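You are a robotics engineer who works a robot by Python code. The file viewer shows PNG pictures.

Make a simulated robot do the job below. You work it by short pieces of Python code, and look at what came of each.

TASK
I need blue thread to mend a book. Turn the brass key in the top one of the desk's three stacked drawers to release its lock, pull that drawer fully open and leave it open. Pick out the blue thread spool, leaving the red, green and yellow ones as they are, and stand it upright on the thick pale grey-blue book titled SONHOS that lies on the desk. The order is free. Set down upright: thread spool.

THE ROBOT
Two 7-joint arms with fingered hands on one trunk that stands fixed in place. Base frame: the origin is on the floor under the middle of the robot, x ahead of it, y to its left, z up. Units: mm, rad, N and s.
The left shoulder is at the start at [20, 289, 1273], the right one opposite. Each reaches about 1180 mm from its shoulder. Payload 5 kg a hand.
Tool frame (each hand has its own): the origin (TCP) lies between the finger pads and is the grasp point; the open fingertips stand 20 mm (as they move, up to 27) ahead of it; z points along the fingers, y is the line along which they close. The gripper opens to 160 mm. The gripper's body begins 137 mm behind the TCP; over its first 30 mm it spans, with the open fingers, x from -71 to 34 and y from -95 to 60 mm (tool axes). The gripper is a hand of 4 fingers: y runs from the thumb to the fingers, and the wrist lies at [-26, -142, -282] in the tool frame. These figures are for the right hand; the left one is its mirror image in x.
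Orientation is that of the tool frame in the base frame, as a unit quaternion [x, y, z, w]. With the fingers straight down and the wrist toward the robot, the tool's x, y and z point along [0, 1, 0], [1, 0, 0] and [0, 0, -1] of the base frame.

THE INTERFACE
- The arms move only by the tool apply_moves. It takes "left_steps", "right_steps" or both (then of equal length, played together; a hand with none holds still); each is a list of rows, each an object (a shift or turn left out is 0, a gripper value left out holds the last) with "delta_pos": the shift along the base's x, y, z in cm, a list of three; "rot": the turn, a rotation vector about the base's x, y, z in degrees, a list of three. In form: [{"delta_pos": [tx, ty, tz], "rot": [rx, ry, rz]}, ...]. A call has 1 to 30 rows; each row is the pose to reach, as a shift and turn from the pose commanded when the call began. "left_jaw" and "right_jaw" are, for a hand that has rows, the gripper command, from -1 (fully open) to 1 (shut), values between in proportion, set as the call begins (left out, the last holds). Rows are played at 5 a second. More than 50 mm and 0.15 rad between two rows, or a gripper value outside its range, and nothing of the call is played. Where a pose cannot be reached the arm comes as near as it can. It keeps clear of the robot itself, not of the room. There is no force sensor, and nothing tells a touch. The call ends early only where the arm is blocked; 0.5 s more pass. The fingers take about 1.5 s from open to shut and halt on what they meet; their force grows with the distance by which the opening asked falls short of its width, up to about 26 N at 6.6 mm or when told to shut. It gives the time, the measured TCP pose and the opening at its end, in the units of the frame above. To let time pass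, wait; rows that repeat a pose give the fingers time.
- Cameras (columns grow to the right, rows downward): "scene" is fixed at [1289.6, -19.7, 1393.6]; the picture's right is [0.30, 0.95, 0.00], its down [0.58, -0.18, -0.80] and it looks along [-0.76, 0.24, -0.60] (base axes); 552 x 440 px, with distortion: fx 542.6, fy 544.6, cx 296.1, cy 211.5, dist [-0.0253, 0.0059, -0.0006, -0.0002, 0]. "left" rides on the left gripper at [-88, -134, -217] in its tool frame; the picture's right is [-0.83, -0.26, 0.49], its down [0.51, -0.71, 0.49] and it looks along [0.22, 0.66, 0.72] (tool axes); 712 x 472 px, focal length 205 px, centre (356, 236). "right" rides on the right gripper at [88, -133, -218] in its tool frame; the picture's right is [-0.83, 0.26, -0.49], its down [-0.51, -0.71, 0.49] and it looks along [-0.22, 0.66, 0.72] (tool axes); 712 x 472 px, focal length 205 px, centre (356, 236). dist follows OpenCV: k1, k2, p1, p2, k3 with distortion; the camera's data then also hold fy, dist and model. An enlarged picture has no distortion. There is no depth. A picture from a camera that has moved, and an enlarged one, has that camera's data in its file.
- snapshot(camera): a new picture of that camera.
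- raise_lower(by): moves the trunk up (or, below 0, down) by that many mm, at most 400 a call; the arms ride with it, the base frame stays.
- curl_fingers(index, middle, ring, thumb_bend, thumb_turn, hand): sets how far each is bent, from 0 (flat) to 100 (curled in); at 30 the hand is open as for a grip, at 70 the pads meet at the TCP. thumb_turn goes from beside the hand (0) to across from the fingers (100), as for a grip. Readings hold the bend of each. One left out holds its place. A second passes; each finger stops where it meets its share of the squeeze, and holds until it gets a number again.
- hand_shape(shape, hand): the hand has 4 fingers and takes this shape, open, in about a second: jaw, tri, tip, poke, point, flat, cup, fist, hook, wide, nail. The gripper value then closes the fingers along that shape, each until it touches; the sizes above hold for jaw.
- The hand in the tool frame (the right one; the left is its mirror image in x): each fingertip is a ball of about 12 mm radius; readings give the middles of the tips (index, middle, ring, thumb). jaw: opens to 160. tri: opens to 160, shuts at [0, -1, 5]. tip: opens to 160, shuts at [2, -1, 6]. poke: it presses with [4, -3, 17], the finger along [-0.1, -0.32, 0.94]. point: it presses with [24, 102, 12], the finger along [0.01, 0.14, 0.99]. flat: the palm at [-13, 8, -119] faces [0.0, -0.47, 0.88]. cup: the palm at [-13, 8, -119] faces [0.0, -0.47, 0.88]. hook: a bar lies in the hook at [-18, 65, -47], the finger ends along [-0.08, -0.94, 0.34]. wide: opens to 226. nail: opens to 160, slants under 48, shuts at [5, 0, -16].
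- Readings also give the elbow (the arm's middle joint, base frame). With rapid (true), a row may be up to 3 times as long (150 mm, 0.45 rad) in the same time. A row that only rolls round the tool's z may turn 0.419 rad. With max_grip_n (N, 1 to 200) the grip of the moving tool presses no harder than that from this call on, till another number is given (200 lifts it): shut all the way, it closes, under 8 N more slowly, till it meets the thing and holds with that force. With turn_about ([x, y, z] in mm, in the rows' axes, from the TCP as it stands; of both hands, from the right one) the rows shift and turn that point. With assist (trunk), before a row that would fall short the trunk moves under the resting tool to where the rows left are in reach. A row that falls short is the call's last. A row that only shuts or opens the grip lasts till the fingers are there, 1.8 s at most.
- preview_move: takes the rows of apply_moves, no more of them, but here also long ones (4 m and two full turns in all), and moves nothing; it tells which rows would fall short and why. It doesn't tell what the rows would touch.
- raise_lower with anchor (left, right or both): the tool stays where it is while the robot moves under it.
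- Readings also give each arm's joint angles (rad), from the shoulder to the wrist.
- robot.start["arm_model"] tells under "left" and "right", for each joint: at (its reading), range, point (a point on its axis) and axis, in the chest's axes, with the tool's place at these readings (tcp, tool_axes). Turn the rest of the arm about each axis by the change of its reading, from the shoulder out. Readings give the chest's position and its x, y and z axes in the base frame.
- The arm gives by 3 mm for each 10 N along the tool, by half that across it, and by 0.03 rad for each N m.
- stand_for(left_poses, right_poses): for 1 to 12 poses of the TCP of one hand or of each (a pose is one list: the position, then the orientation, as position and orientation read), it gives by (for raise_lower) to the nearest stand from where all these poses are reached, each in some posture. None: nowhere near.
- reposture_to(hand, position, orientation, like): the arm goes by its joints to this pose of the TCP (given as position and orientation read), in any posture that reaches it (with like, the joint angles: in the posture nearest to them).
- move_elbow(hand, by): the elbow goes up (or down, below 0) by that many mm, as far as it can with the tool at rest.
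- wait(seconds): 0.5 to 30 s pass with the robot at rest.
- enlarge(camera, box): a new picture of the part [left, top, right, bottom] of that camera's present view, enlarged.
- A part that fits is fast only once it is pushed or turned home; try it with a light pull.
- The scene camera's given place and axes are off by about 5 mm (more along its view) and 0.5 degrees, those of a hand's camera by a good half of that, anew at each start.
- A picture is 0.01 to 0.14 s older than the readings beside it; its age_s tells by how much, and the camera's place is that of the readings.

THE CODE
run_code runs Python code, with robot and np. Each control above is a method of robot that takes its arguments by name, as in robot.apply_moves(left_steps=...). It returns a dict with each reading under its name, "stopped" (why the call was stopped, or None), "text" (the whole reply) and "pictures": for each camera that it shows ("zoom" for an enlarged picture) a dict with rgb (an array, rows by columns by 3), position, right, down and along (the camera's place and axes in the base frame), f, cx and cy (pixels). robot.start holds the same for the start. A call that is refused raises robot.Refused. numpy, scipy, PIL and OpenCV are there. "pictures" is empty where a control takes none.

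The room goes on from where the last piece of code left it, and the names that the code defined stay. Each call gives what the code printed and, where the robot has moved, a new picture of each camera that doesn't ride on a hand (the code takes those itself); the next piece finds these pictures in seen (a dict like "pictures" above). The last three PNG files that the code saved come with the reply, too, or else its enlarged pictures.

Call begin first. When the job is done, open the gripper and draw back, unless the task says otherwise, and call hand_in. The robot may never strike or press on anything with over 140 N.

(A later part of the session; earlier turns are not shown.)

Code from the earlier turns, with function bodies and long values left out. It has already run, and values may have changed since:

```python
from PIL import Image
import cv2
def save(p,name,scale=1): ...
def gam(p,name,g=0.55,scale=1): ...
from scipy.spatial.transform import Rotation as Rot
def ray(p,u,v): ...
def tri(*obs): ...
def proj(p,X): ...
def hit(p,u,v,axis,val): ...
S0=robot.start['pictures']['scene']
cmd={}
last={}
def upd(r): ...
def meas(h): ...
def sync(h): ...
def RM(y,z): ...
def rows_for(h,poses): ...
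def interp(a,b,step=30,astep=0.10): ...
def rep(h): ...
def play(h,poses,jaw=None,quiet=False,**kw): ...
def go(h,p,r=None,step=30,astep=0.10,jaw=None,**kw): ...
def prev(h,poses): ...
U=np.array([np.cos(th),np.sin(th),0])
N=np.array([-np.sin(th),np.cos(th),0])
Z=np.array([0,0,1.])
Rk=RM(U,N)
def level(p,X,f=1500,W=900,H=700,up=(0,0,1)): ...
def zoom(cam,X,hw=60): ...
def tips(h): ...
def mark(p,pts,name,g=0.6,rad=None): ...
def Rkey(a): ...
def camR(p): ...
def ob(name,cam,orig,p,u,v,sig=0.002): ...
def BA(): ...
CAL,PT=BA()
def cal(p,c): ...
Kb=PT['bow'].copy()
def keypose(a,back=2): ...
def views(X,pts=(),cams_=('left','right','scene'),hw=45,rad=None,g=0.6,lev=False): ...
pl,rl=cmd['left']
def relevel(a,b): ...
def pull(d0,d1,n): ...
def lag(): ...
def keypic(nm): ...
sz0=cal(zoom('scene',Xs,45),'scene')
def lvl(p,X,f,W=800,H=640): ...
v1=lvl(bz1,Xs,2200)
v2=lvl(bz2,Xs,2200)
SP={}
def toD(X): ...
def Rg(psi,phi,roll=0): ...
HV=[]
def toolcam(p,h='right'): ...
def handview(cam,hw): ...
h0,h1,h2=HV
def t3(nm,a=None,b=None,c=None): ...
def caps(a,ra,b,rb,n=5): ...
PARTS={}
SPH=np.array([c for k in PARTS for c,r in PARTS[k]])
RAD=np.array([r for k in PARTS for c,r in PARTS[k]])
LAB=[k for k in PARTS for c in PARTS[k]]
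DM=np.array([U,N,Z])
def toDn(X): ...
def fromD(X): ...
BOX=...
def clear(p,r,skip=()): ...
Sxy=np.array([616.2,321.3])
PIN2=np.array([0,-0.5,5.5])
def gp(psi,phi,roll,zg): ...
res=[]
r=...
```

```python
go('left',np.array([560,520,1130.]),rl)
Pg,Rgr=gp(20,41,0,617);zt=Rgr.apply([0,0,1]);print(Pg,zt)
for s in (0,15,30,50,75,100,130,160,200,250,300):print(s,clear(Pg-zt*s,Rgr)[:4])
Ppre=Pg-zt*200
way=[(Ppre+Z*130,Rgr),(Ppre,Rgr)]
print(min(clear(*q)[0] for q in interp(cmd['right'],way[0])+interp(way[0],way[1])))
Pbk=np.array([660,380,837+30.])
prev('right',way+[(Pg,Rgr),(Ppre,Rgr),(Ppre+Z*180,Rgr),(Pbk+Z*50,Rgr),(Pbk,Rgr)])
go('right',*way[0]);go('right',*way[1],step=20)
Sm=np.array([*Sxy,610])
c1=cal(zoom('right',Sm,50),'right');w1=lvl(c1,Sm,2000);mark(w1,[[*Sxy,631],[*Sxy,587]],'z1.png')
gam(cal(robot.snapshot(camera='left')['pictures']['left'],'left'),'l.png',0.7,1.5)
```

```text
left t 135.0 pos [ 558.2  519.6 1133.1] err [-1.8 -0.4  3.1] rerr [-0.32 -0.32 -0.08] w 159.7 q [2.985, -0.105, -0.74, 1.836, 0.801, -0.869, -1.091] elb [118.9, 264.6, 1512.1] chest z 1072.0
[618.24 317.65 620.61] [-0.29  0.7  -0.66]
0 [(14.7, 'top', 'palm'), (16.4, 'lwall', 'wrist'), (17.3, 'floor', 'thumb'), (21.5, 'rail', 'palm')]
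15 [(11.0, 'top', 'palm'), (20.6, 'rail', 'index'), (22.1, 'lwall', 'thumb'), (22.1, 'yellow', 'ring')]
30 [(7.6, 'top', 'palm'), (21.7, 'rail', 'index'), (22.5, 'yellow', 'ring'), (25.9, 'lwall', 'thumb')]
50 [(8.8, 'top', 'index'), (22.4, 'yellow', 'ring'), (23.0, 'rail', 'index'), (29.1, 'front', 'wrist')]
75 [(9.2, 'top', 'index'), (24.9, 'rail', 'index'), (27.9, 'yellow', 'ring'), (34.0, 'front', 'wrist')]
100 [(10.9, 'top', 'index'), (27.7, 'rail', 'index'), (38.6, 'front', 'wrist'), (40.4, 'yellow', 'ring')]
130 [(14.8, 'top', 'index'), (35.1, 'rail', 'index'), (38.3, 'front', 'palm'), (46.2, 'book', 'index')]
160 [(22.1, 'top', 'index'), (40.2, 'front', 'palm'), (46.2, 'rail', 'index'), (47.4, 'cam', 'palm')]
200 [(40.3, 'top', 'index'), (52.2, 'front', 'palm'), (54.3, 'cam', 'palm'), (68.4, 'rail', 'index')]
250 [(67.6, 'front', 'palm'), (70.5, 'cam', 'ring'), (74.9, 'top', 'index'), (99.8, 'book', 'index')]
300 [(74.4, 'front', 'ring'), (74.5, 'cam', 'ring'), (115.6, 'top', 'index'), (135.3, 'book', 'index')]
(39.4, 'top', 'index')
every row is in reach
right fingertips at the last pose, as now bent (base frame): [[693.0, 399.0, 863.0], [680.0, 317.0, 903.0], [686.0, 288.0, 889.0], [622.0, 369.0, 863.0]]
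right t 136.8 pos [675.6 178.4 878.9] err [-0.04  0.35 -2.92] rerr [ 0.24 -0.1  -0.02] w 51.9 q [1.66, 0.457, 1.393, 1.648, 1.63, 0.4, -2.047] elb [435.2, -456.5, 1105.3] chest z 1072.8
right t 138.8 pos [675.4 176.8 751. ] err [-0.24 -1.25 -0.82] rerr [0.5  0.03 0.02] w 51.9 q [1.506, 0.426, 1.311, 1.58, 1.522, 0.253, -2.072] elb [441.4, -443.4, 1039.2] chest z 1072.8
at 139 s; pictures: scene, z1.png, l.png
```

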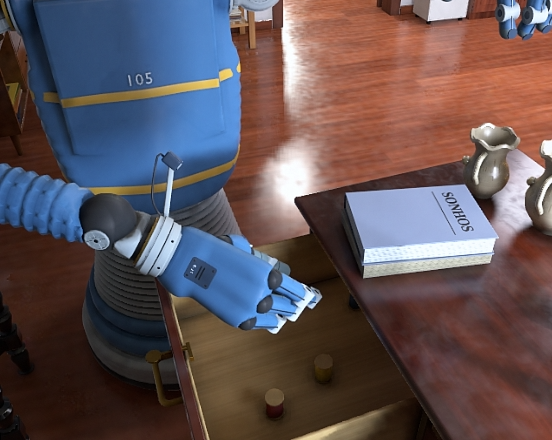

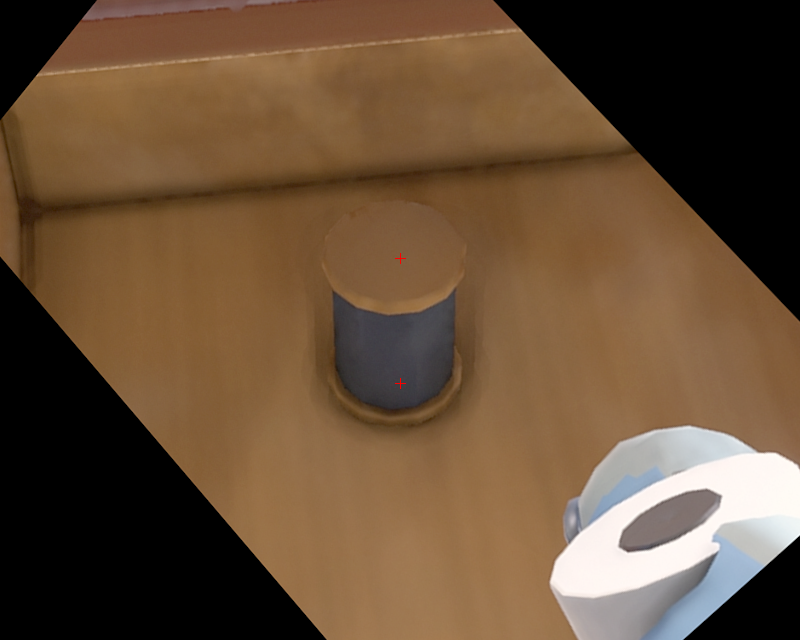

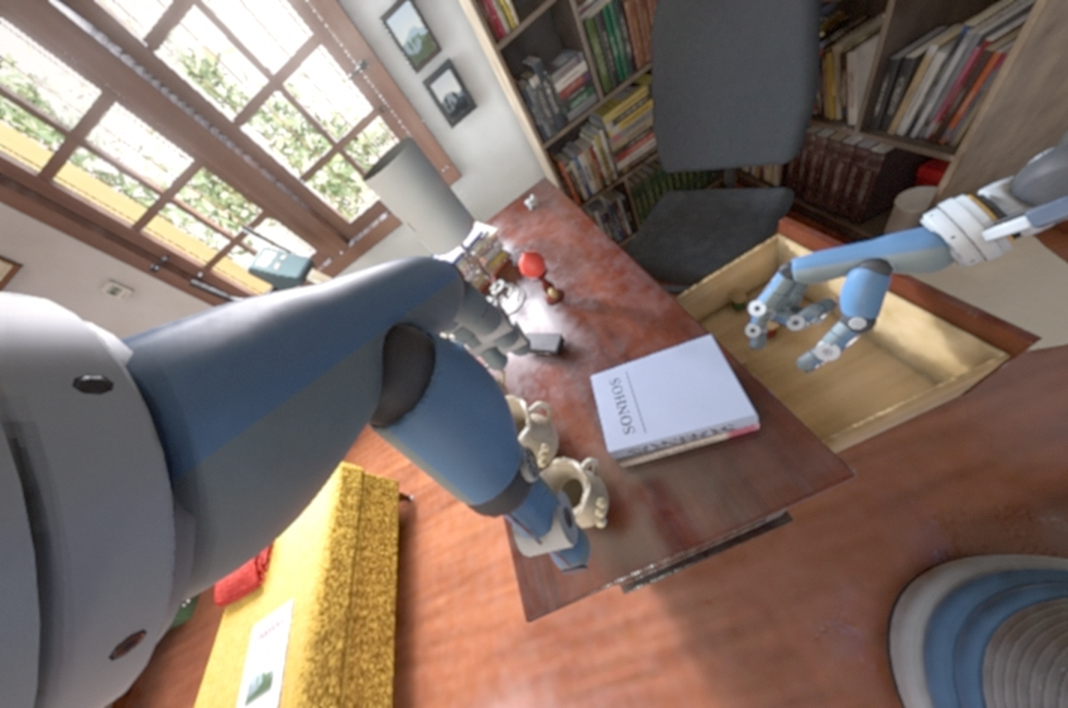

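```python
xt=Rgr.apply([1,0,0])
def app(s): return Pg-zt*s-xt*7*min(1,s/30.)
for s in (0,10,20,30,50,75,100,130,160):print(s,clear(app(s),Rgr)[:3])
play('right',[(app(s),Rgr) for s in np.linspace(190,50,13)])
print(clear(*meas('right'))[:4])
c2=cal(zoom('right',Sm,50),'right');w2=lvl(c2,Sm,1800);mark(w2,[[*Sxy,631],[*Sxy,587]],'z1.png')
p=cal(zoom('scene',np.array([650,230,700.]),110),'scene');gam(p,'z2.png',0.7,1.5)
p=cal(zoom('left',np.array([600,170,730.]),90),'left');gam(p,'z3.png',0.7,1.3)
```

```text
0 [(14.7, 'top', 'palm'), (16.4, 'lwall', 'wrist'), (17.3, 'floor', 'thumb')]
10 [(15.0, 'top', 'palm'), (20.9, 'yellow', 'ring'), (21.3, 'lwall', 'thumb')]
20 [(13.6, 'top', 'palm'), (18.4, 'yellow', 'ring'), (22.1, 'front', 'wrist')]
30 [(14.4, 'top', 'palm'), (17.0, 'yellow', 'ring'), (19.4, 'front', 'wrist')]
50 [(15.0, 'top', 'index'), (16.9, 'yellow', 'ring'), (22.5, 'front', 'wrist')]
75 [(16.0, 'top', 'index'), (22.5, 'yellow', 'ring'), (27.4, 'front', 'wrist')]
100 [(17.5, 'top', 'index'), (31.8, 'front', 'wrist'), (34.1, 'rail', 'index')]
130 [(21.4, 'top', 'index'), (31.6, 'front', 'palm'), (41.4, 'rail', 'index')]
160 [(28.6, 'top', 'index'), (33.5, 'front', 'palm'), (40.4, 'cam', 'palm')]
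right t 141.9 pos [634.9 279.1 645.9] err [ 0.56  0.6  -2.23] rerr [0.07 0.14 0.21] w 51.9 q [1.265, 0.236, 1.4, 1.45, 0.988, 0.293, -1.71] elb [439.8, -357.5, 933.4] chest z 1071.3
[(15.3, 'yellow', 'ring'), (15.7, 'top', 'index'), (20.3, 'front', 'wrist'), (31.1, 'rail', 'index')]
at 142 s; pictures: scene, z1.png, z2.png, z3.png
```

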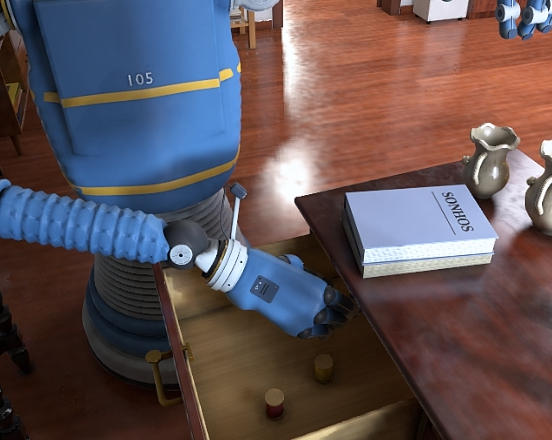

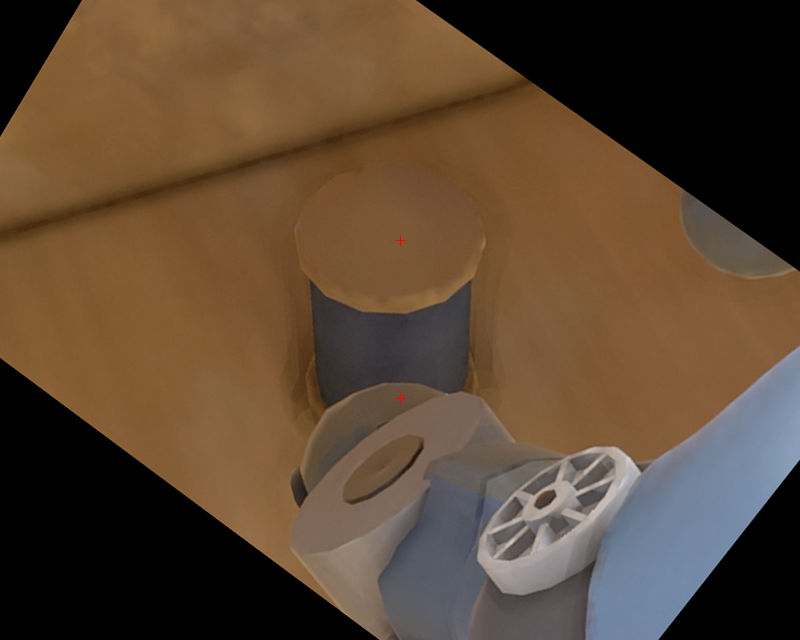

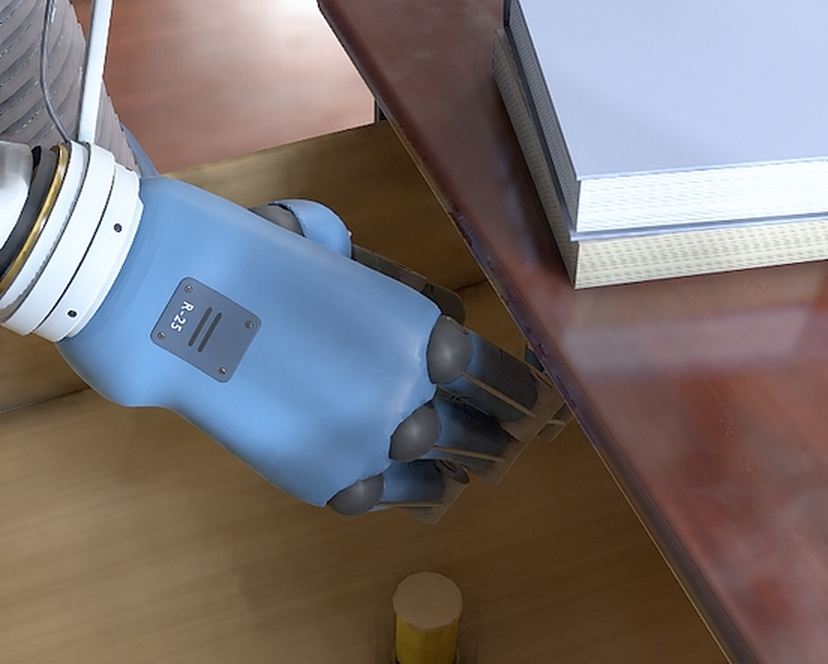

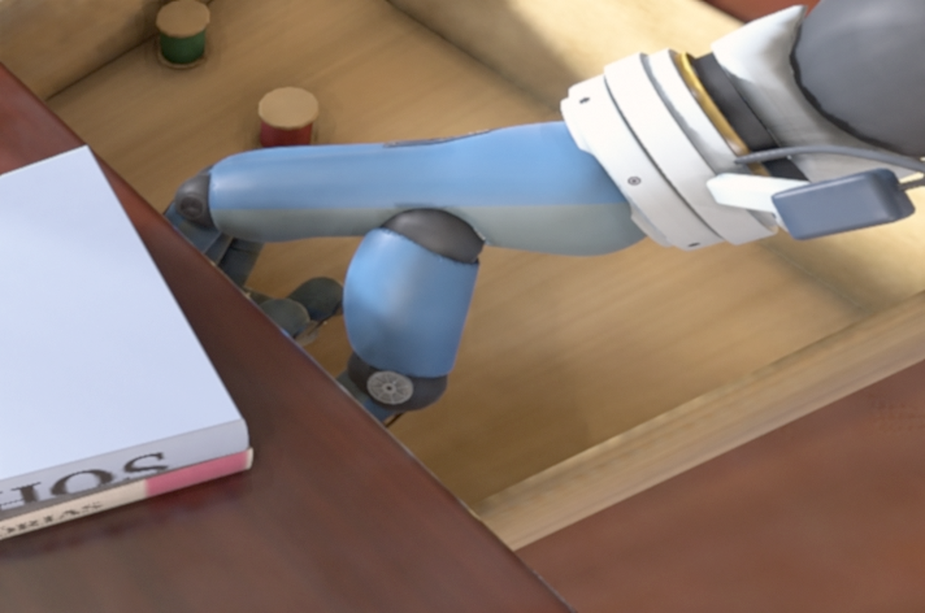

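```python
St,e=tri((v1,282,294),(v2,268,290),(w1,393,252),(w2,391,232));print(St,e)
print([hit(w,*uv,2,631) for w,uv in ((w1,(393,252)),(w2,(391,232)))])
r=robot.move_elbow(hand='right',by=60);upd(r);rep('right')
```

```text
[615.95 326.71 626.79] [0.5  0.93 0.86 0.73]
[array([614.84, 323.35, 631.  ]), array([615.41, 323.58, 631.  ])]
right t 143.2 pos [634.5 277.9 646.3] err [ 0.16 -0.6  -1.83] rerr [ 0.15 -0.04  0.02] w 51.9 q [1.396, 0.202, 1.213, 1.456, 0.733, 0.183, -1.293] elb [456.5, -348.0, 983.6] chest z 1071.3
at 143 s; pictures: scene
```

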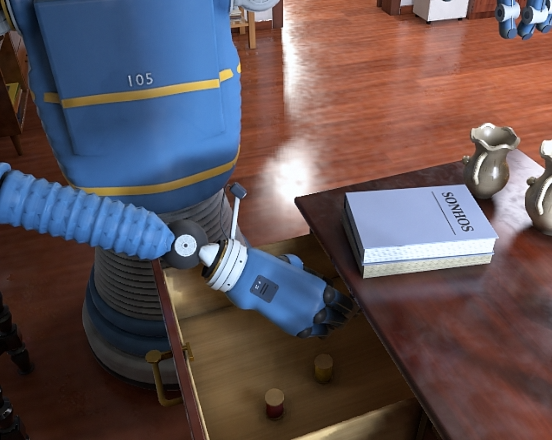

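```python
def cylmark(p,cands,crop,s=2):
    a=cv2.resize(((np.asarray(p['rgb'])/255.)**0.55*255).astype(np.uint8),None,fx=s,fy=s,interpolation=cv2.INTER_CUBIC)
    for (x,y,z0,z1_),col in cands:
        for z in (z0,z1_):
            pts=np.array([(proj(p,[x+16*np.cos(t),y+16*np.sin(t),z])+0.0)*s for t in np.linspace(0,2*np.pi,60)])
            cv2.polylines(a,[np.round(pts).astype(np.int32)],True,col,1)
    u,v=(proj(p,[cands[0][0][0],cands[0][0][1],(cands[0][0][2]+cands[0][0][3])/2])*s).astype(int)
    a=np.pad(a,((crop,crop),(crop,crop),(0,0)))
    return a[v:v+2*crop,u:u+2*crop]
cands=[((615.3,323.4,587,631),(255,0,0)),((615.9,326.7,583,627),(0,255,0))]
Image.fromarray(np.hstack([cylmark(sz0,cands,250,2.5),cylmark(w1,cands,250,2)])).save('z1.png')
Image.fromarray(np.hstack([cylmark(v2,cands,250,2),cylmark(w2,cands,250,1.5)])).save('z2.png')
```

```text
at 143 s; pictures: z1.png, z2.png
```

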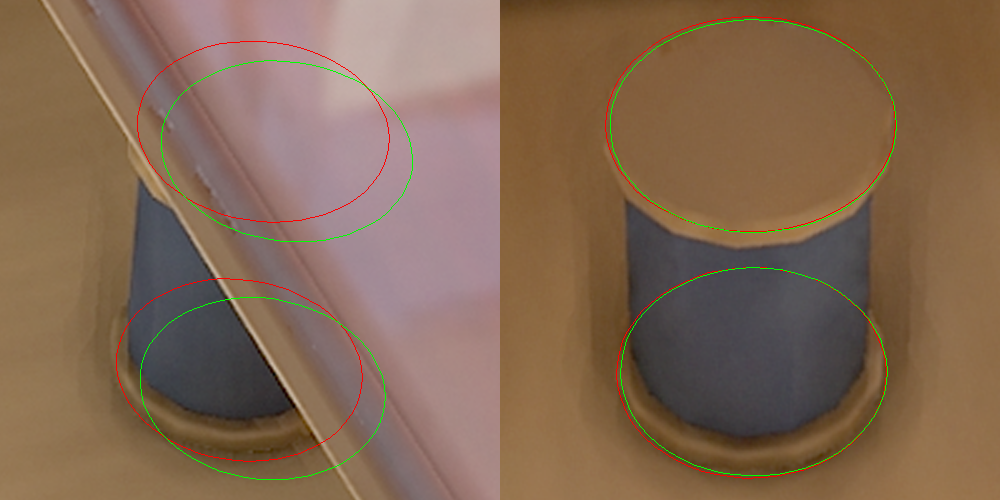

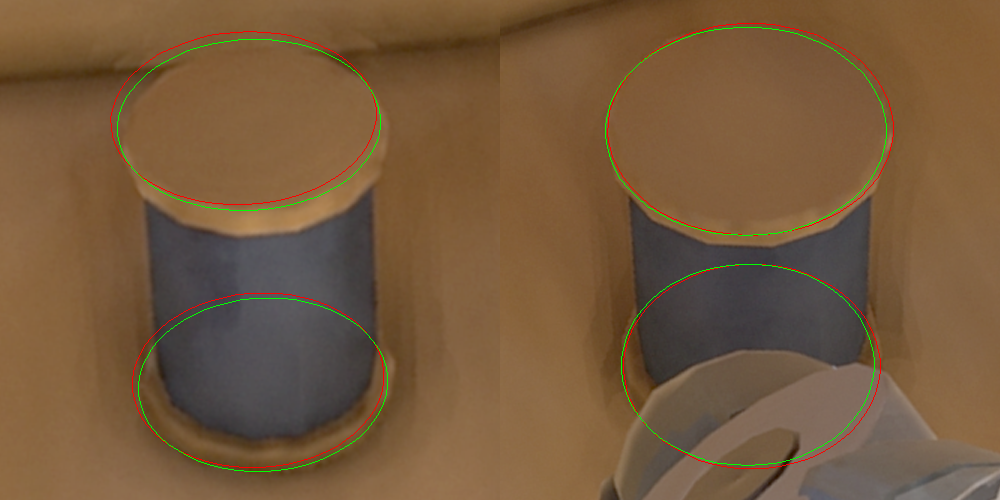

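```python
Sxy=np.array([615.5,323.2])
Pg,Rgr=gp(20,41,0,616)
play('right',[(app(s),Rgr) for s in (44,37,30,23,16,10,5,2,0,0)])
print(clear(*meas('right'))[:4]);T=tips('right');print(T[[0,3]],T[[0,3]].mean(0),last['right_fingertips'])
c3=cal(zoom('right',Sm,50),'right');w3=lvl(c3,Sm,1500);mark(w3,[[*Sxy,631],T[0],T[3]],'z1.png')
```

```text
right t 145.7 pos [616.8 319.  618. ] err [-0.74 -0.55 -1.61] rerr [ 0.16 -0.11  0.16] w 51.9 q [1.307, 0.131, 1.26, 1.393, 0.66, 0.225, -1.283] elb [450.2, -312.3, 947.7] chest z 1071.3
[(13.5, 'lwall', 'wrist'), (14.6, 'floor', 'thumb'), (16.7, 'top', 'palm'), (21.7, 'yellow', 'ring')]
[[650.91 337.81 614.24]
 [578.39 306.97 614.25]] [614.65 322.39 614.24] [[-0.1, 38.7, 5.8], [-15.1, -6.6, -74.3], [-44.3, -10.4, -86.8], [-0.4, -40.1, 5.1]]
at 146 s; pictures: scene, z1.png
```

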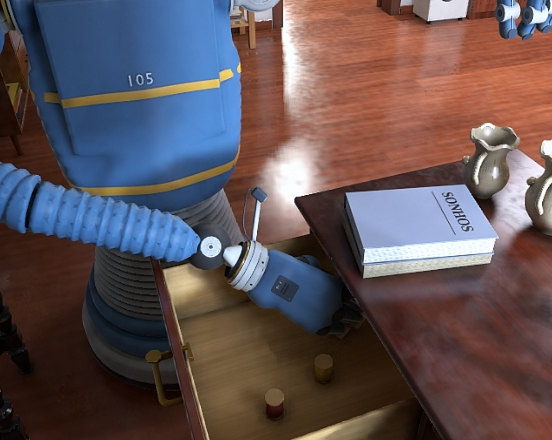

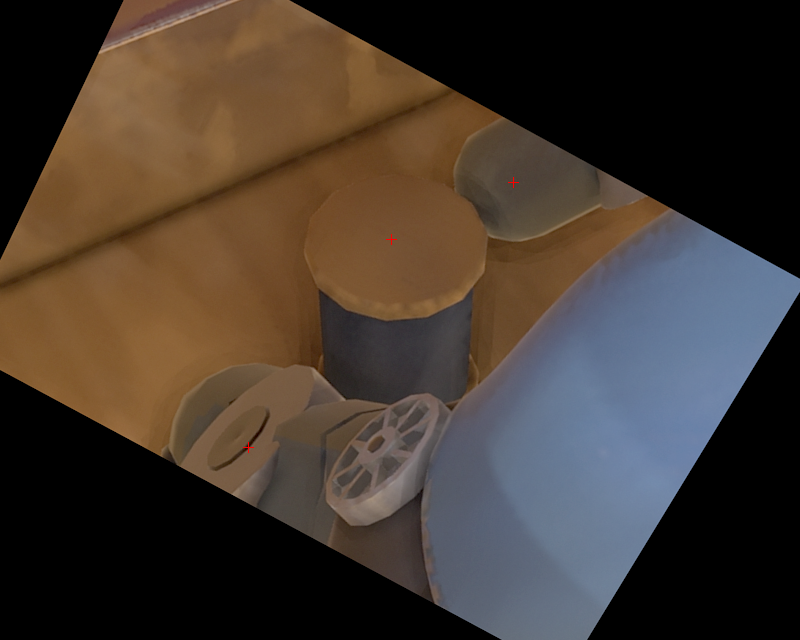

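```python
Pg2=Pg+np.array([1.2,0.3,0.5])
play('right',[(Pg2,Rgr)]*2,jaw=0.55,max_grip_n=10)
play('right',[(Pg2,Rgr)]*6,jaw=1,max_grip_n=10)
T=tips('right');print(T[[0,3]],T[[0,3]].mean(0),last['right_fingertips'])
GRAB=meas('right')
c4=cal(zoom('right',Sm,50),'right');w4=lvl(c4,Sm,1500);mark(w4,[[*Sxy,631],T[0],T[3]],'z1.png')
```

```text
right t 146.7 pos [618.  319.  618.4] err [-0.74 -0.85 -1.71] rerr [ 0.16 -0.11  0.16] w 38.5 q [1.311, 0.129, 1.258, 1.391, 0.661, 0.223, -1.283] elb [450.6, -315.2, 947.8] chest z 1071.3
right t 148.9 pos [618.  319.  618.3] err [-0.74 -0.85 -1.81] rerr [ 0.16 -0.11  0.16] w 26.2 q [1.311, 0.129, 1.258, 1.391, 0.661, 0.223, -1.283] elb [450.6, -315.2, 947.8] chest z 1071.3
[[637.6  334.14 615.93]
 [595.27 312.23 615.72]] [616.43 323.19 615.82] [[2.4, 23.9, 6.5], [-15.1, -3.9, -92.7], [-44.8, -7.0, -103.1], [-0.3, -23.6, 3.5]]
at 149 s; pictures: scene, z1.png
```

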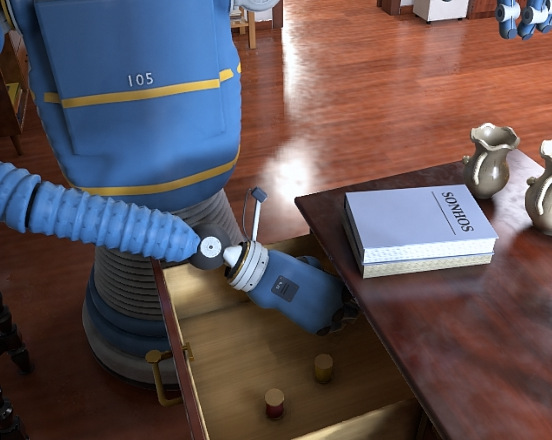

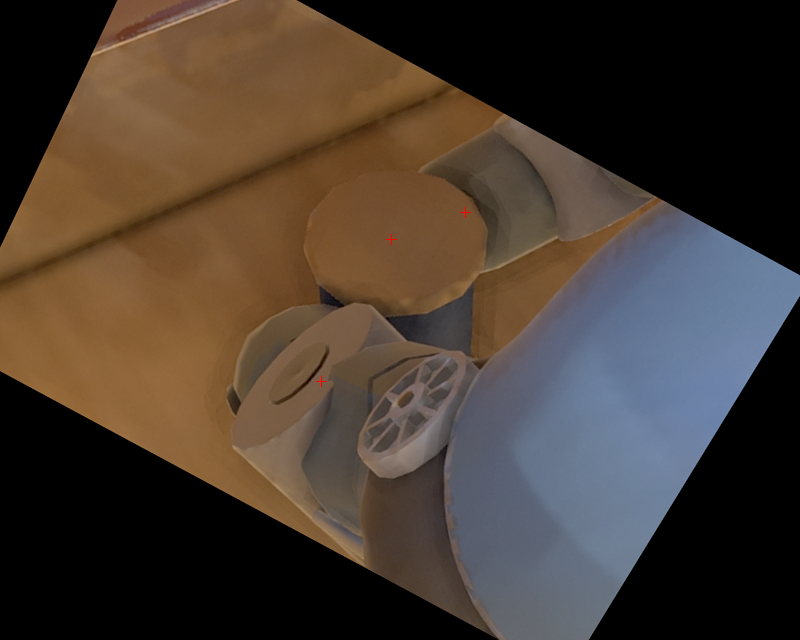

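```python
play('right',[(Pg2+Z*3,Rgr)]+[(app(s),Rgr) for s in (8,15,23,31,40,50)])
c5_=cal(zoom('right',meas('right')[0],50),'right');gam(lvl(c5_,meas('right')[0],1500),'z1.png',0.6)
if last['right_width']>22:
    play('right',[(app(s),Rgr) for s in np.linspace(60,200,13)])
    go('right',app(200)+Z*60,step=12)
    c6_=cal(zoom('right',meas('right')[0],50),'right');gam(lvl(c6_,meas('right')[0],1500),'z2.png',0.6)
    p=cal(zoom('left',meas('right')[0],40),'left');gam(lvl(p,meas('right')[0],2500),'z3.png',0.7)
```

```text
right t 151.0 pos [632.9 281.1 645. ] err [-0.74  0.7  -2.13] rerr [0.25 0.02 0.13] w 26.2 q [1.4, 0.195, 1.204, 1.452, 0.709, 0.182, -1.262] elb [455.8, -343.8, 983.1] chest z 1071.3
right t 154.1 pos [675.6 175.8 744.6] err [-1.08  0.1  -0.94] rerr [0.25 0.02 0.13] w 26.2 q [1.745, 0.319, 0.948, 1.578, 0.848, -0.026, -1.157] elb [448.6, -403.2, 1128.3] chest z 1071.0
right t 155.8 pos [676.4 175.6 804.4] err [-0.28 -0.1  -1.14] rerr [0.02 0.05 0.18] w 25.8 q [1.897, 0.295, 0.878, 1.62, 0.883, -0.066, -1.063] elb [438.3, -395.2, 1191.1] chest z 1071.0
at 156 s; pictures: scene, z1.png, z2.png, z3.png
```

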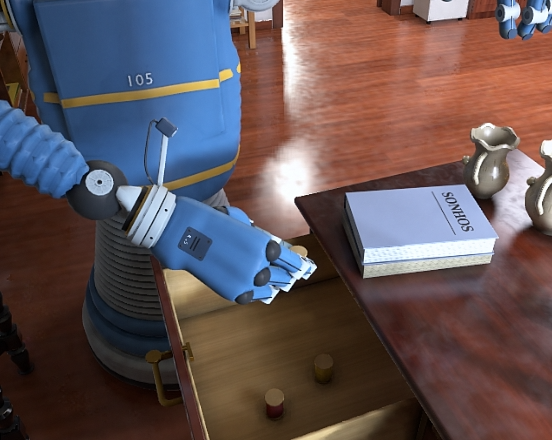

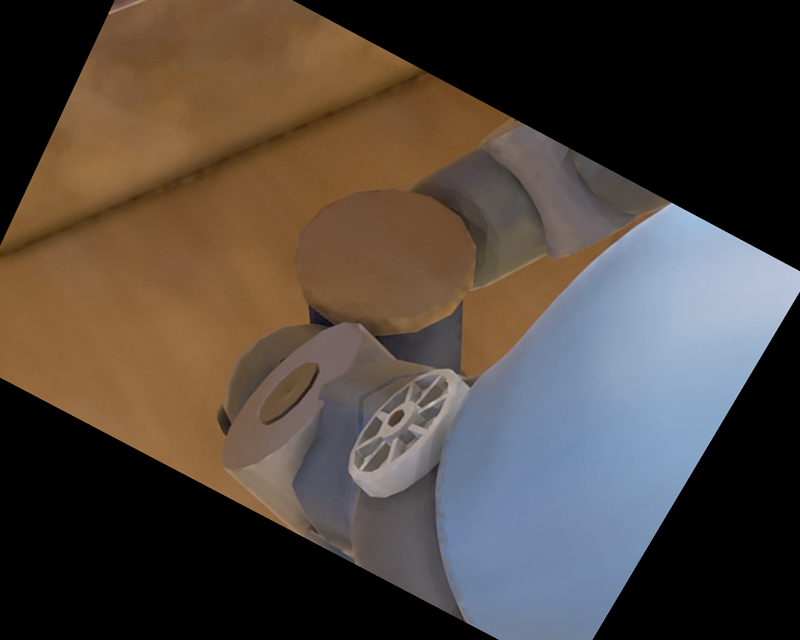

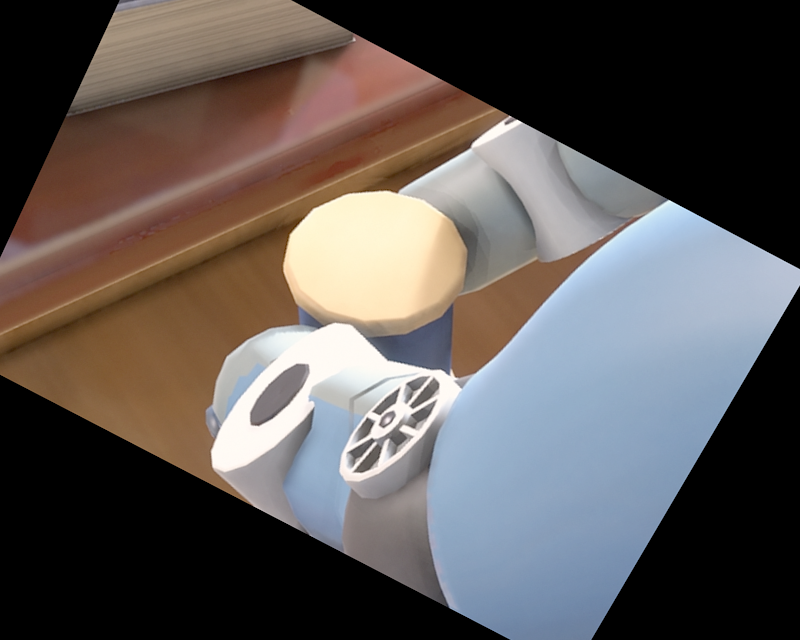

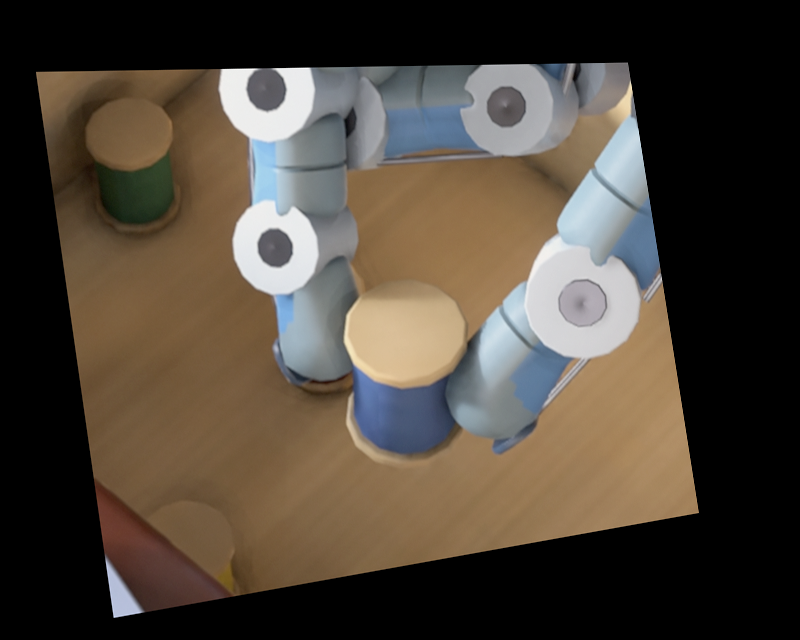

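```python
go('right',np.array([676,176,930.]),step=20)
Bfr=PT['bfr'];Bnr=PT['bnr'];Bfl=PT['bfl']
d1=cal(zoom('right',np.array([600,330,836.]),120),'right');gam(lvl(d1,[620,340,836],650),'z1.png',1.0)
e1=lvl(d1,[620,340,836],650)
off=GRAB[0]-np.array([616.2,323.5,587]);print(off)
Cb=np.array([662,385,836.])
go('right',Cb+off+Z*40,step=20)
d2=cal(robot.enlarge(camera='scene',box=[330,140,510,284])['pictures']['zoom'],'scene');gam(d2,'z2.png',1.0,1.8)
d3=cal(zoom('left',Cb,70),'left');e3=lvl(d3,Cb,1300);gam(e3,'z3.png',1.0)
```

```text
right t 157.9 pos [677.5 176.4 928.7] err [ 1.5  0.4 -1.3] rerr [0.02 0.05 0.18] w 25.8 q [2.215, 0.194, 0.7, 1.641, 0.97, -0.234, -0.864] elb [387.7, -353.6, 1314.8] chest z 1071.4
[ 1.8 -4.5 31.3]
right t 160.6 pos [662.8 379.7 906.9] err [-1.  -0.8 -0.4] rerr [0.05 0.1  0.27] w 27.2 q [2.122, -0.183, 0.771, 1.349, 1.077, -0.145, -0.761] elb [407.0, -183.2, 1280.0] chest z 1072.5
at 161 s; pictures: scene, z1.png, z2.png, z3.png
```

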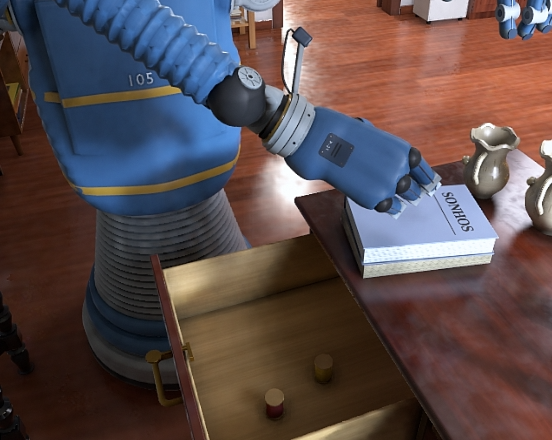

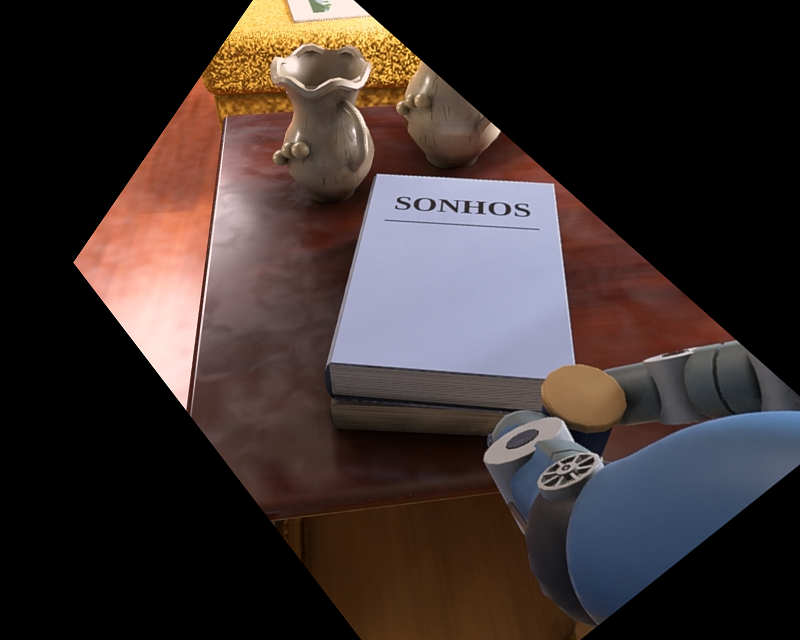

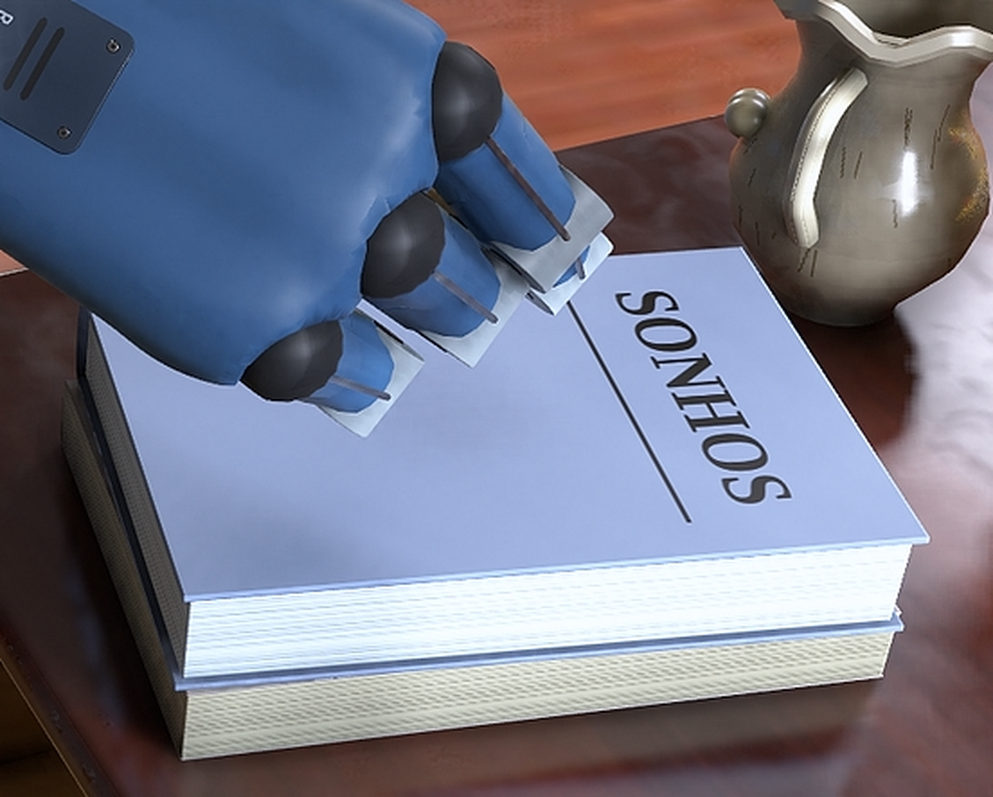

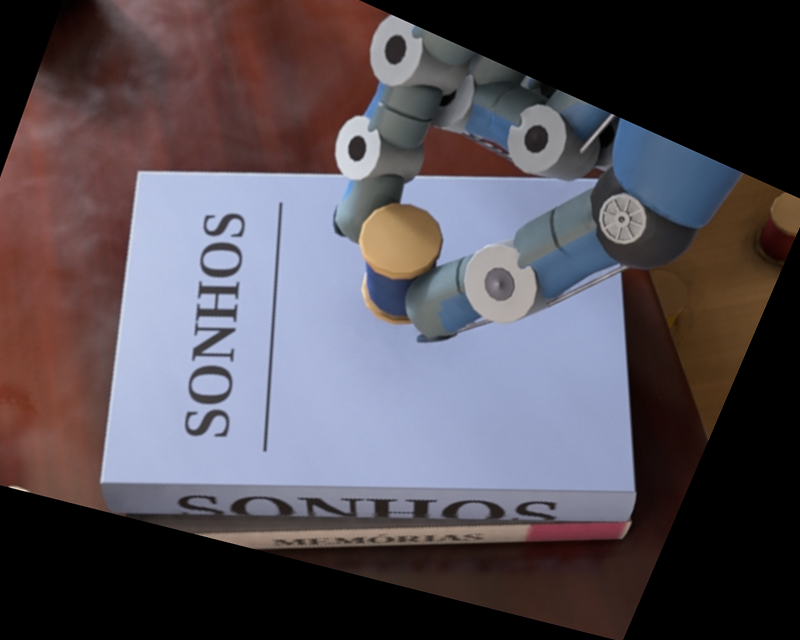

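```python
d4=cal(zoom('right',np.array([660,440,836.]),100),'right');e4=lvl(d4,[660,440,836],750);gam(e4,'z1.png',1.0)
s=1.8
print('far left',tri((e1,553.5,183.5),(d2,929/s,538/s)),tri((e1,553.5,183.5),(d2,929/s,538/s),(e3,138,171)))
print('near left',tri((e1,377,174.5),(d2,740/s,247/s)),tri((e1,377,174.5),(d2,740/s,247/s),(e3,102,482)))
print('line end',tri((e1,539,229),(d2,690/s,522/s)),tri((e1,539,229),(d2,690/s,522/s),(e3,281,203)))
print('near right',tri((e1,329,362),(e3,635,491),(cal(S0,'scene'),691/2,386/2)))
print([hit(e4,*uv,2,836) for uv in [(400,320)]])
```

```text
far left (array([763.25, 486.22, 841.34]), array([0.11, 0.11])) (array([761.1 , 489.24, 838.23]), array([3.48, 0.74, 3.11]))
near left (array([616.95, 514.17, 841.36]), array([0.22, 0.22])) (array([613.86, 518.37, 838.  ]), array([3.4 , 1.43, 2.68]))
line end (array([735.47, 424.97, 840.76]), array([0.19, 0.19])) (array([732.98, 427.35, 837.62]), array([3.64, 0.42, 3.44]))
near right (array([570.03, 304.16, 836.07]), array([2.78, 2.12, 1.35]))
[array([660., 440., 836.])]
at 161 s; pictures: z1.png
```

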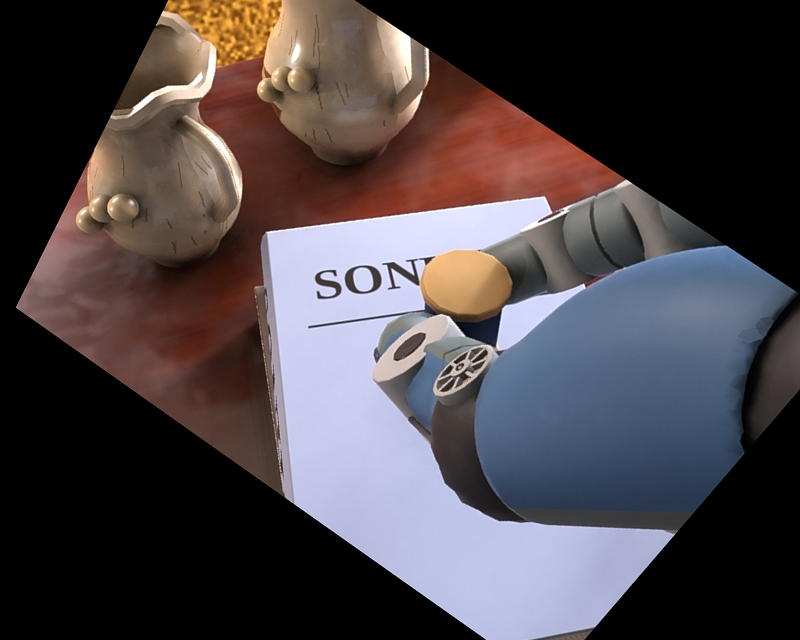

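```python
print('right only',tri((e1,377,174.5),(e4,266,232)),tri((e1,385,220),(e4,308,326)),tri((e1,553.5,183.5),(e4,545,197)))
Cb=np.array([664,385,841.])
go('right',Cb+off+Z*12,step=8)
Lsn=cal(robot.snapshot(camera='left')['pictures']['left'],'left');u,v=proj(Lsn,Cb+Z*25);boxL=[int(u-45),int(v-30),int(u+45),int(v+30)]
Rsn=cal(robot.snapshot(camera='right')['pictures']['right'],'right');u,v=proj(Rsn,Cb+Z*40);boxR=[int(u-70),int(v-46),int(u+50),int(v+34)]
TR=[]
def shot():
    a=cal(robot.enlarge(camera='left',box=boxL)['pictures']['zoom'],'left');b=cal(robot.enlarge(camera='right',box=boxR)['pictures']['zoom'],'right')
    TR.append((cmd['right'][0][2],meas('right')[0].copy(),a,b));return a,b
a,b=shot();gam(a,'z1.png',1);gam(b,'z2.png',1)
go('right',Cb+off+Z*6,step=3)
a,b=shot()
```

```text
right only (array([616.59, 518.21, 839.  ]), array([0.53, 0.53])) (array([618.2 , 450.32, 839.24]), array([0.49, 0.49])) (array([762.96, 486.41, 841.05]), array([0.42, 0.42]))
right t 161.7 pos [665.9 380.9 884.9] err [0.1 0.4 0.6] rerr [0.16 0.08 0.17] w 27.2 q [2.059, -0.161, 0.808, 1.344, 1.058, -0.105, -0.81] elb [417.3, -194.3, 1257.7] chest z 1072.4
right t 162.6 pos [665.1 381.4 877.6] err [-0.7  0.9 -0.7] rerr [ 0.08 -0.05  0.2 ] w 27.2 q [2.042, -0.157, 0.819, 1.34, 1.051, -0.094, -0.822] elb [420.2, -195.4, 1249.9] chest z 1072.4
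at 163 s; pictures: scene, z1.png, z2.png
```

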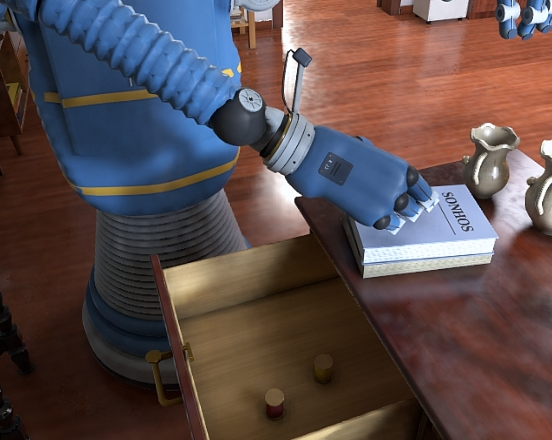

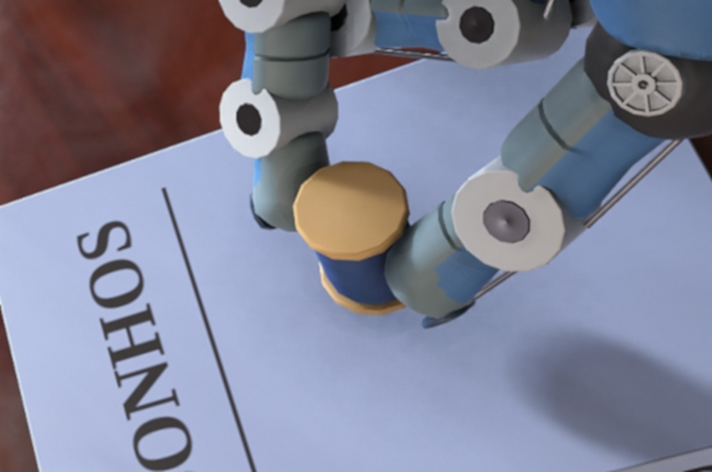

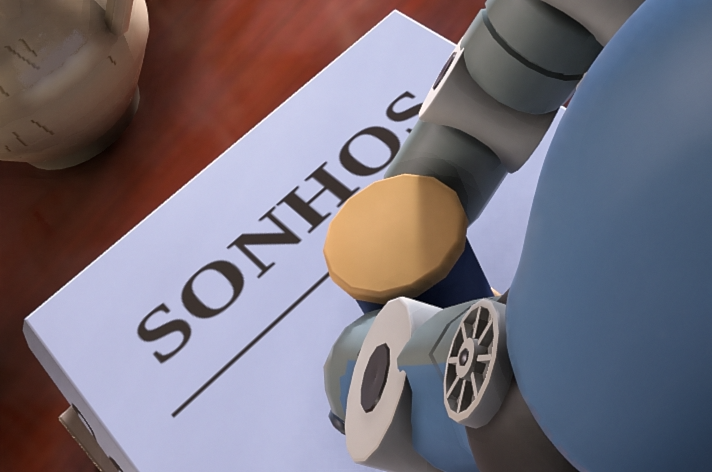

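```python
def tan_c(p):
    a=np.asarray(p['rgb']).astype(float);m=((a[...,0]-a[...,2])>35)&(a[...,1]>105)&(a[...,0]>140)
    m=cv2.morphologyEx(m.astype(np.uint8),cv2.MORPH_OPEN,np.ones((9,9),np.uint8))
    n,lab,st,ce=cv2.connectedComponentsWithStats(m);i=1+st[1:,4].argmax();return ce[i],st[i,4]
for dz in (3,1,-0.5):
    play('right',[(Cb+off+Z*dz,Rgr)]*2,quiet=True);shot()
def report(k=4):
    for zc,pm,a,b in TR: print(round(zc,1),pm,tan_c(a),tan_c(b))
    ims=[np.asarray(t[2]['rgb'])[130:450,270:680] for t in TR[-k:]]
    Image.fromarray(np.vstack([np.hstack(ims[:2]),np.hstack(ims[2:])]).astype(np.uint8)).save('z1.png')
report()
```

```text
884.3 [665.9 380.9 884.9] (array([344.02, 218.74]), np.int32(6570)) (array([380.41, 236.55]), np.int32(10134))
878.3 [665.1 381.4 877.6] (array([347.35, 228.33]), np.int32(6575)) (array([387.55, 235.44]), np.int32(11645))
875.3 [664.7 381.4 874.4] (array([348.72, 233.8 ]), np.int32(6563)) (array([379.37, 236.76]), np.int32(9888))
873.3 [664.7 381.7 873.1] (array([350.46, 237.34]), np.int32(6545)) (array([378.36, 236.87]), np.int32(9650))
871.8 [665.7 380.8 870. ] (array([351.94, 238.25]), np.int32(6630)) (array([380.89, 236.66]), np.int32(10231))
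at 165 s; pictures: scene, z1.png
```

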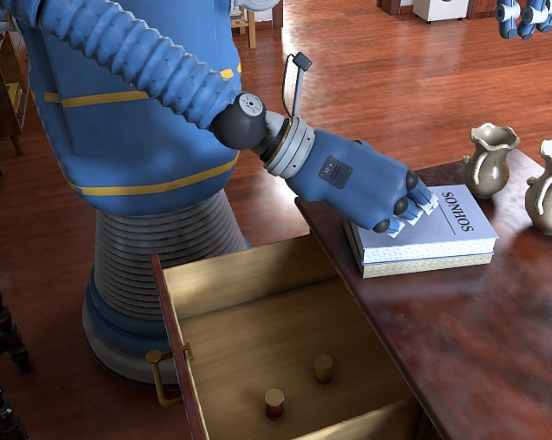

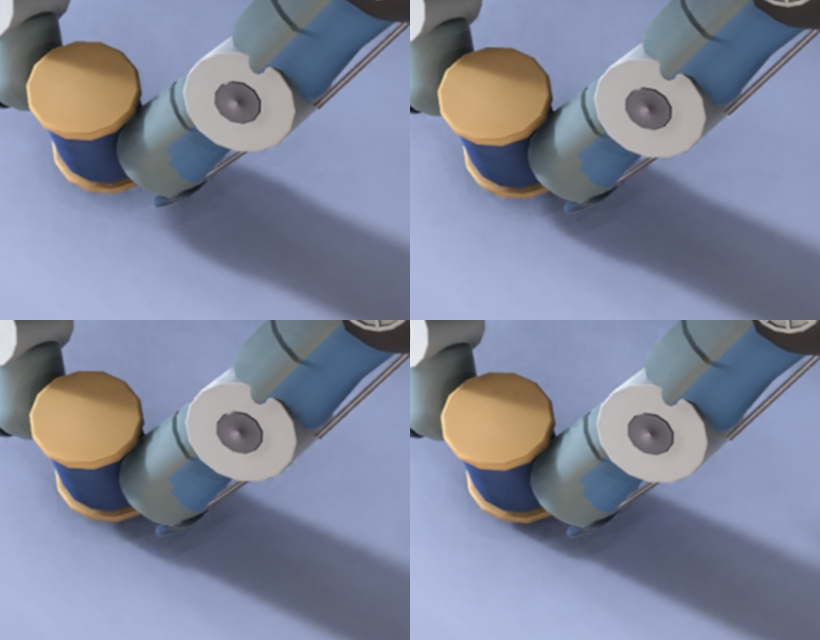

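```python
play('right',[(Cb+off-Z*1.5,Rgr)]*2,quiet=True);shot();report()
```

```text
884.3 [665.9 380.9 884.9] (array([344.02, 218.74]), np.int32(6570)) (array([380.41, 236.55]), np.int32(10134))
878.3 [665.1 381.4 877.6] (array([347.35, 228.33]), np.int32(6575)) (array([387.55, 235.44]), np.int32(11645))
875.3 [664.7 381.4 874.4] (array([348.72, 233.8 ]), np.int32(6563)) (array([379.37, 236.76]), np.int32(9888))
873.3 [664.7 381.7 873.1] (array([350.46, 237.34]), np.int32(6545)) (array([378.36, 236.87]), np.int32(9650))
871.8 [665.7 380.8 870. ] (array([351.94, 238.25]), np.int32(6630)) (array([380.89, 236.66]), np.int32(10231))
870.8 [666.3 381.7 869.6] (array([350.57, 237.91]), np.int32(6656)) (array([383.32, 236.48]), np.int32(10751))
at 165 s; pictures: scene, z1.png
```

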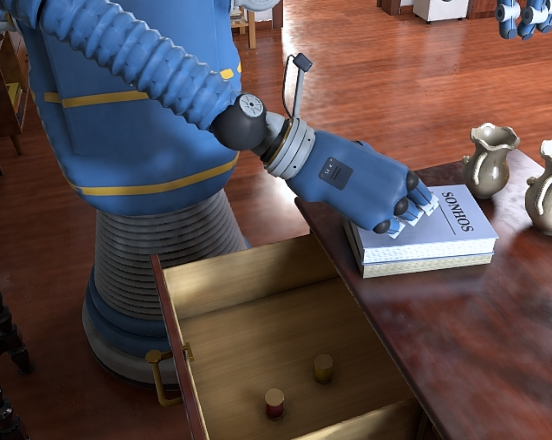

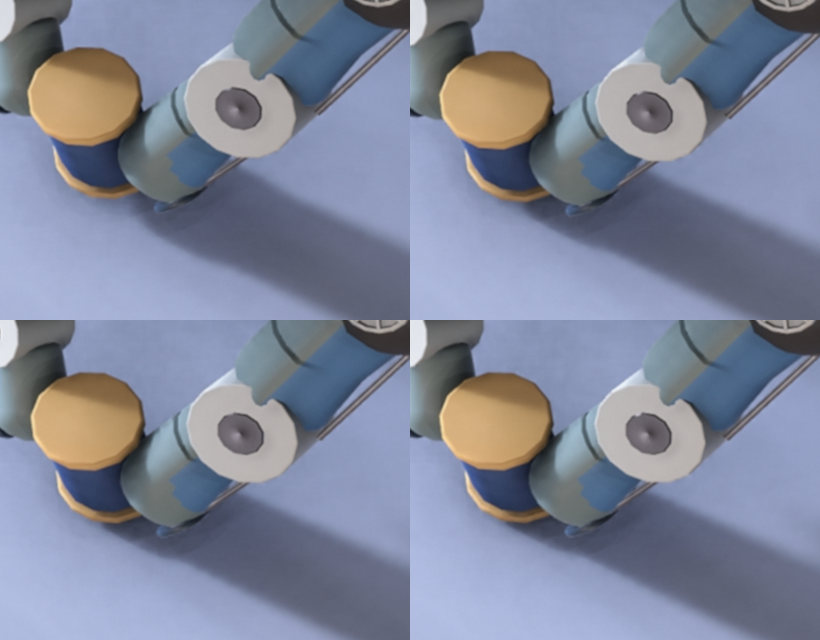

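```python
Pp=Cb+off-Z*0.8
play('right',[(Pp,Rgr)]*3,jaw=0.58)
play('right',[(Pp,Rgr)]*3,jaw=0.28)
a,b=shot();gam(a,'z1.png',1)
go('right',Pp-zt*60,step=10)
go('right',Pp-zt*200+Z*30,step=25)
a,b=shot();gam(a,'z2.png',1)
p=cal(robot.enlarge(camera='scene',box=[330,140,510,284])['pictures']['zoom'],'scene');gam(p,'z3.png',1.0,1.8)
```

```text
right t 167.3 pos [666.3 381.4 870.1] err [ 0.5  0.9 -1.4] rerr [ 0.08 -0.05  0.2 ] w 32.5 q [2.023, -0.152, 0.829, 1.339, 1.042, -0.084, -0.833] elb [423.5, -198.3, 1243.3] chest z 1072.5
right t 172.8 pos [666.3 381.4 870.1] err [ 0.5  0.9 -1.4] rerr [ 0.08 -0.05  0.2 ] w 52.6 q [2.023, -0.152, 0.829, 1.339, 1.042, -0.084, -0.833] elb [423.5, -198.3, 1243.3] chest z 1072.5
right t 174.5 pos [683.  339.6 909.4] err [-0.02  0.98 -1.46] rerr [ 0.33 -0.04  0.09] w 52.6 q [2.126, -0.115, 0.749, 1.377, 1.037, -0.183, -0.759] elb [409.1, -214.1, 1281.7] chest z 1072.5
right t 176.4 pos [ 723.9  240.7 1029.8] err [ 0.7  -0.2  -2.91] rerr [ 0.08 -0.05  0.2 ] w 52.5 q [2.361, -0.084, 0.515, 1.354, 0.986, -0.499, -0.536] elb [351.6, -232.7, 1368.5] chest z 1073.1
at 176 s; pictures: scene, z1.png, z2.png, z3.png
```

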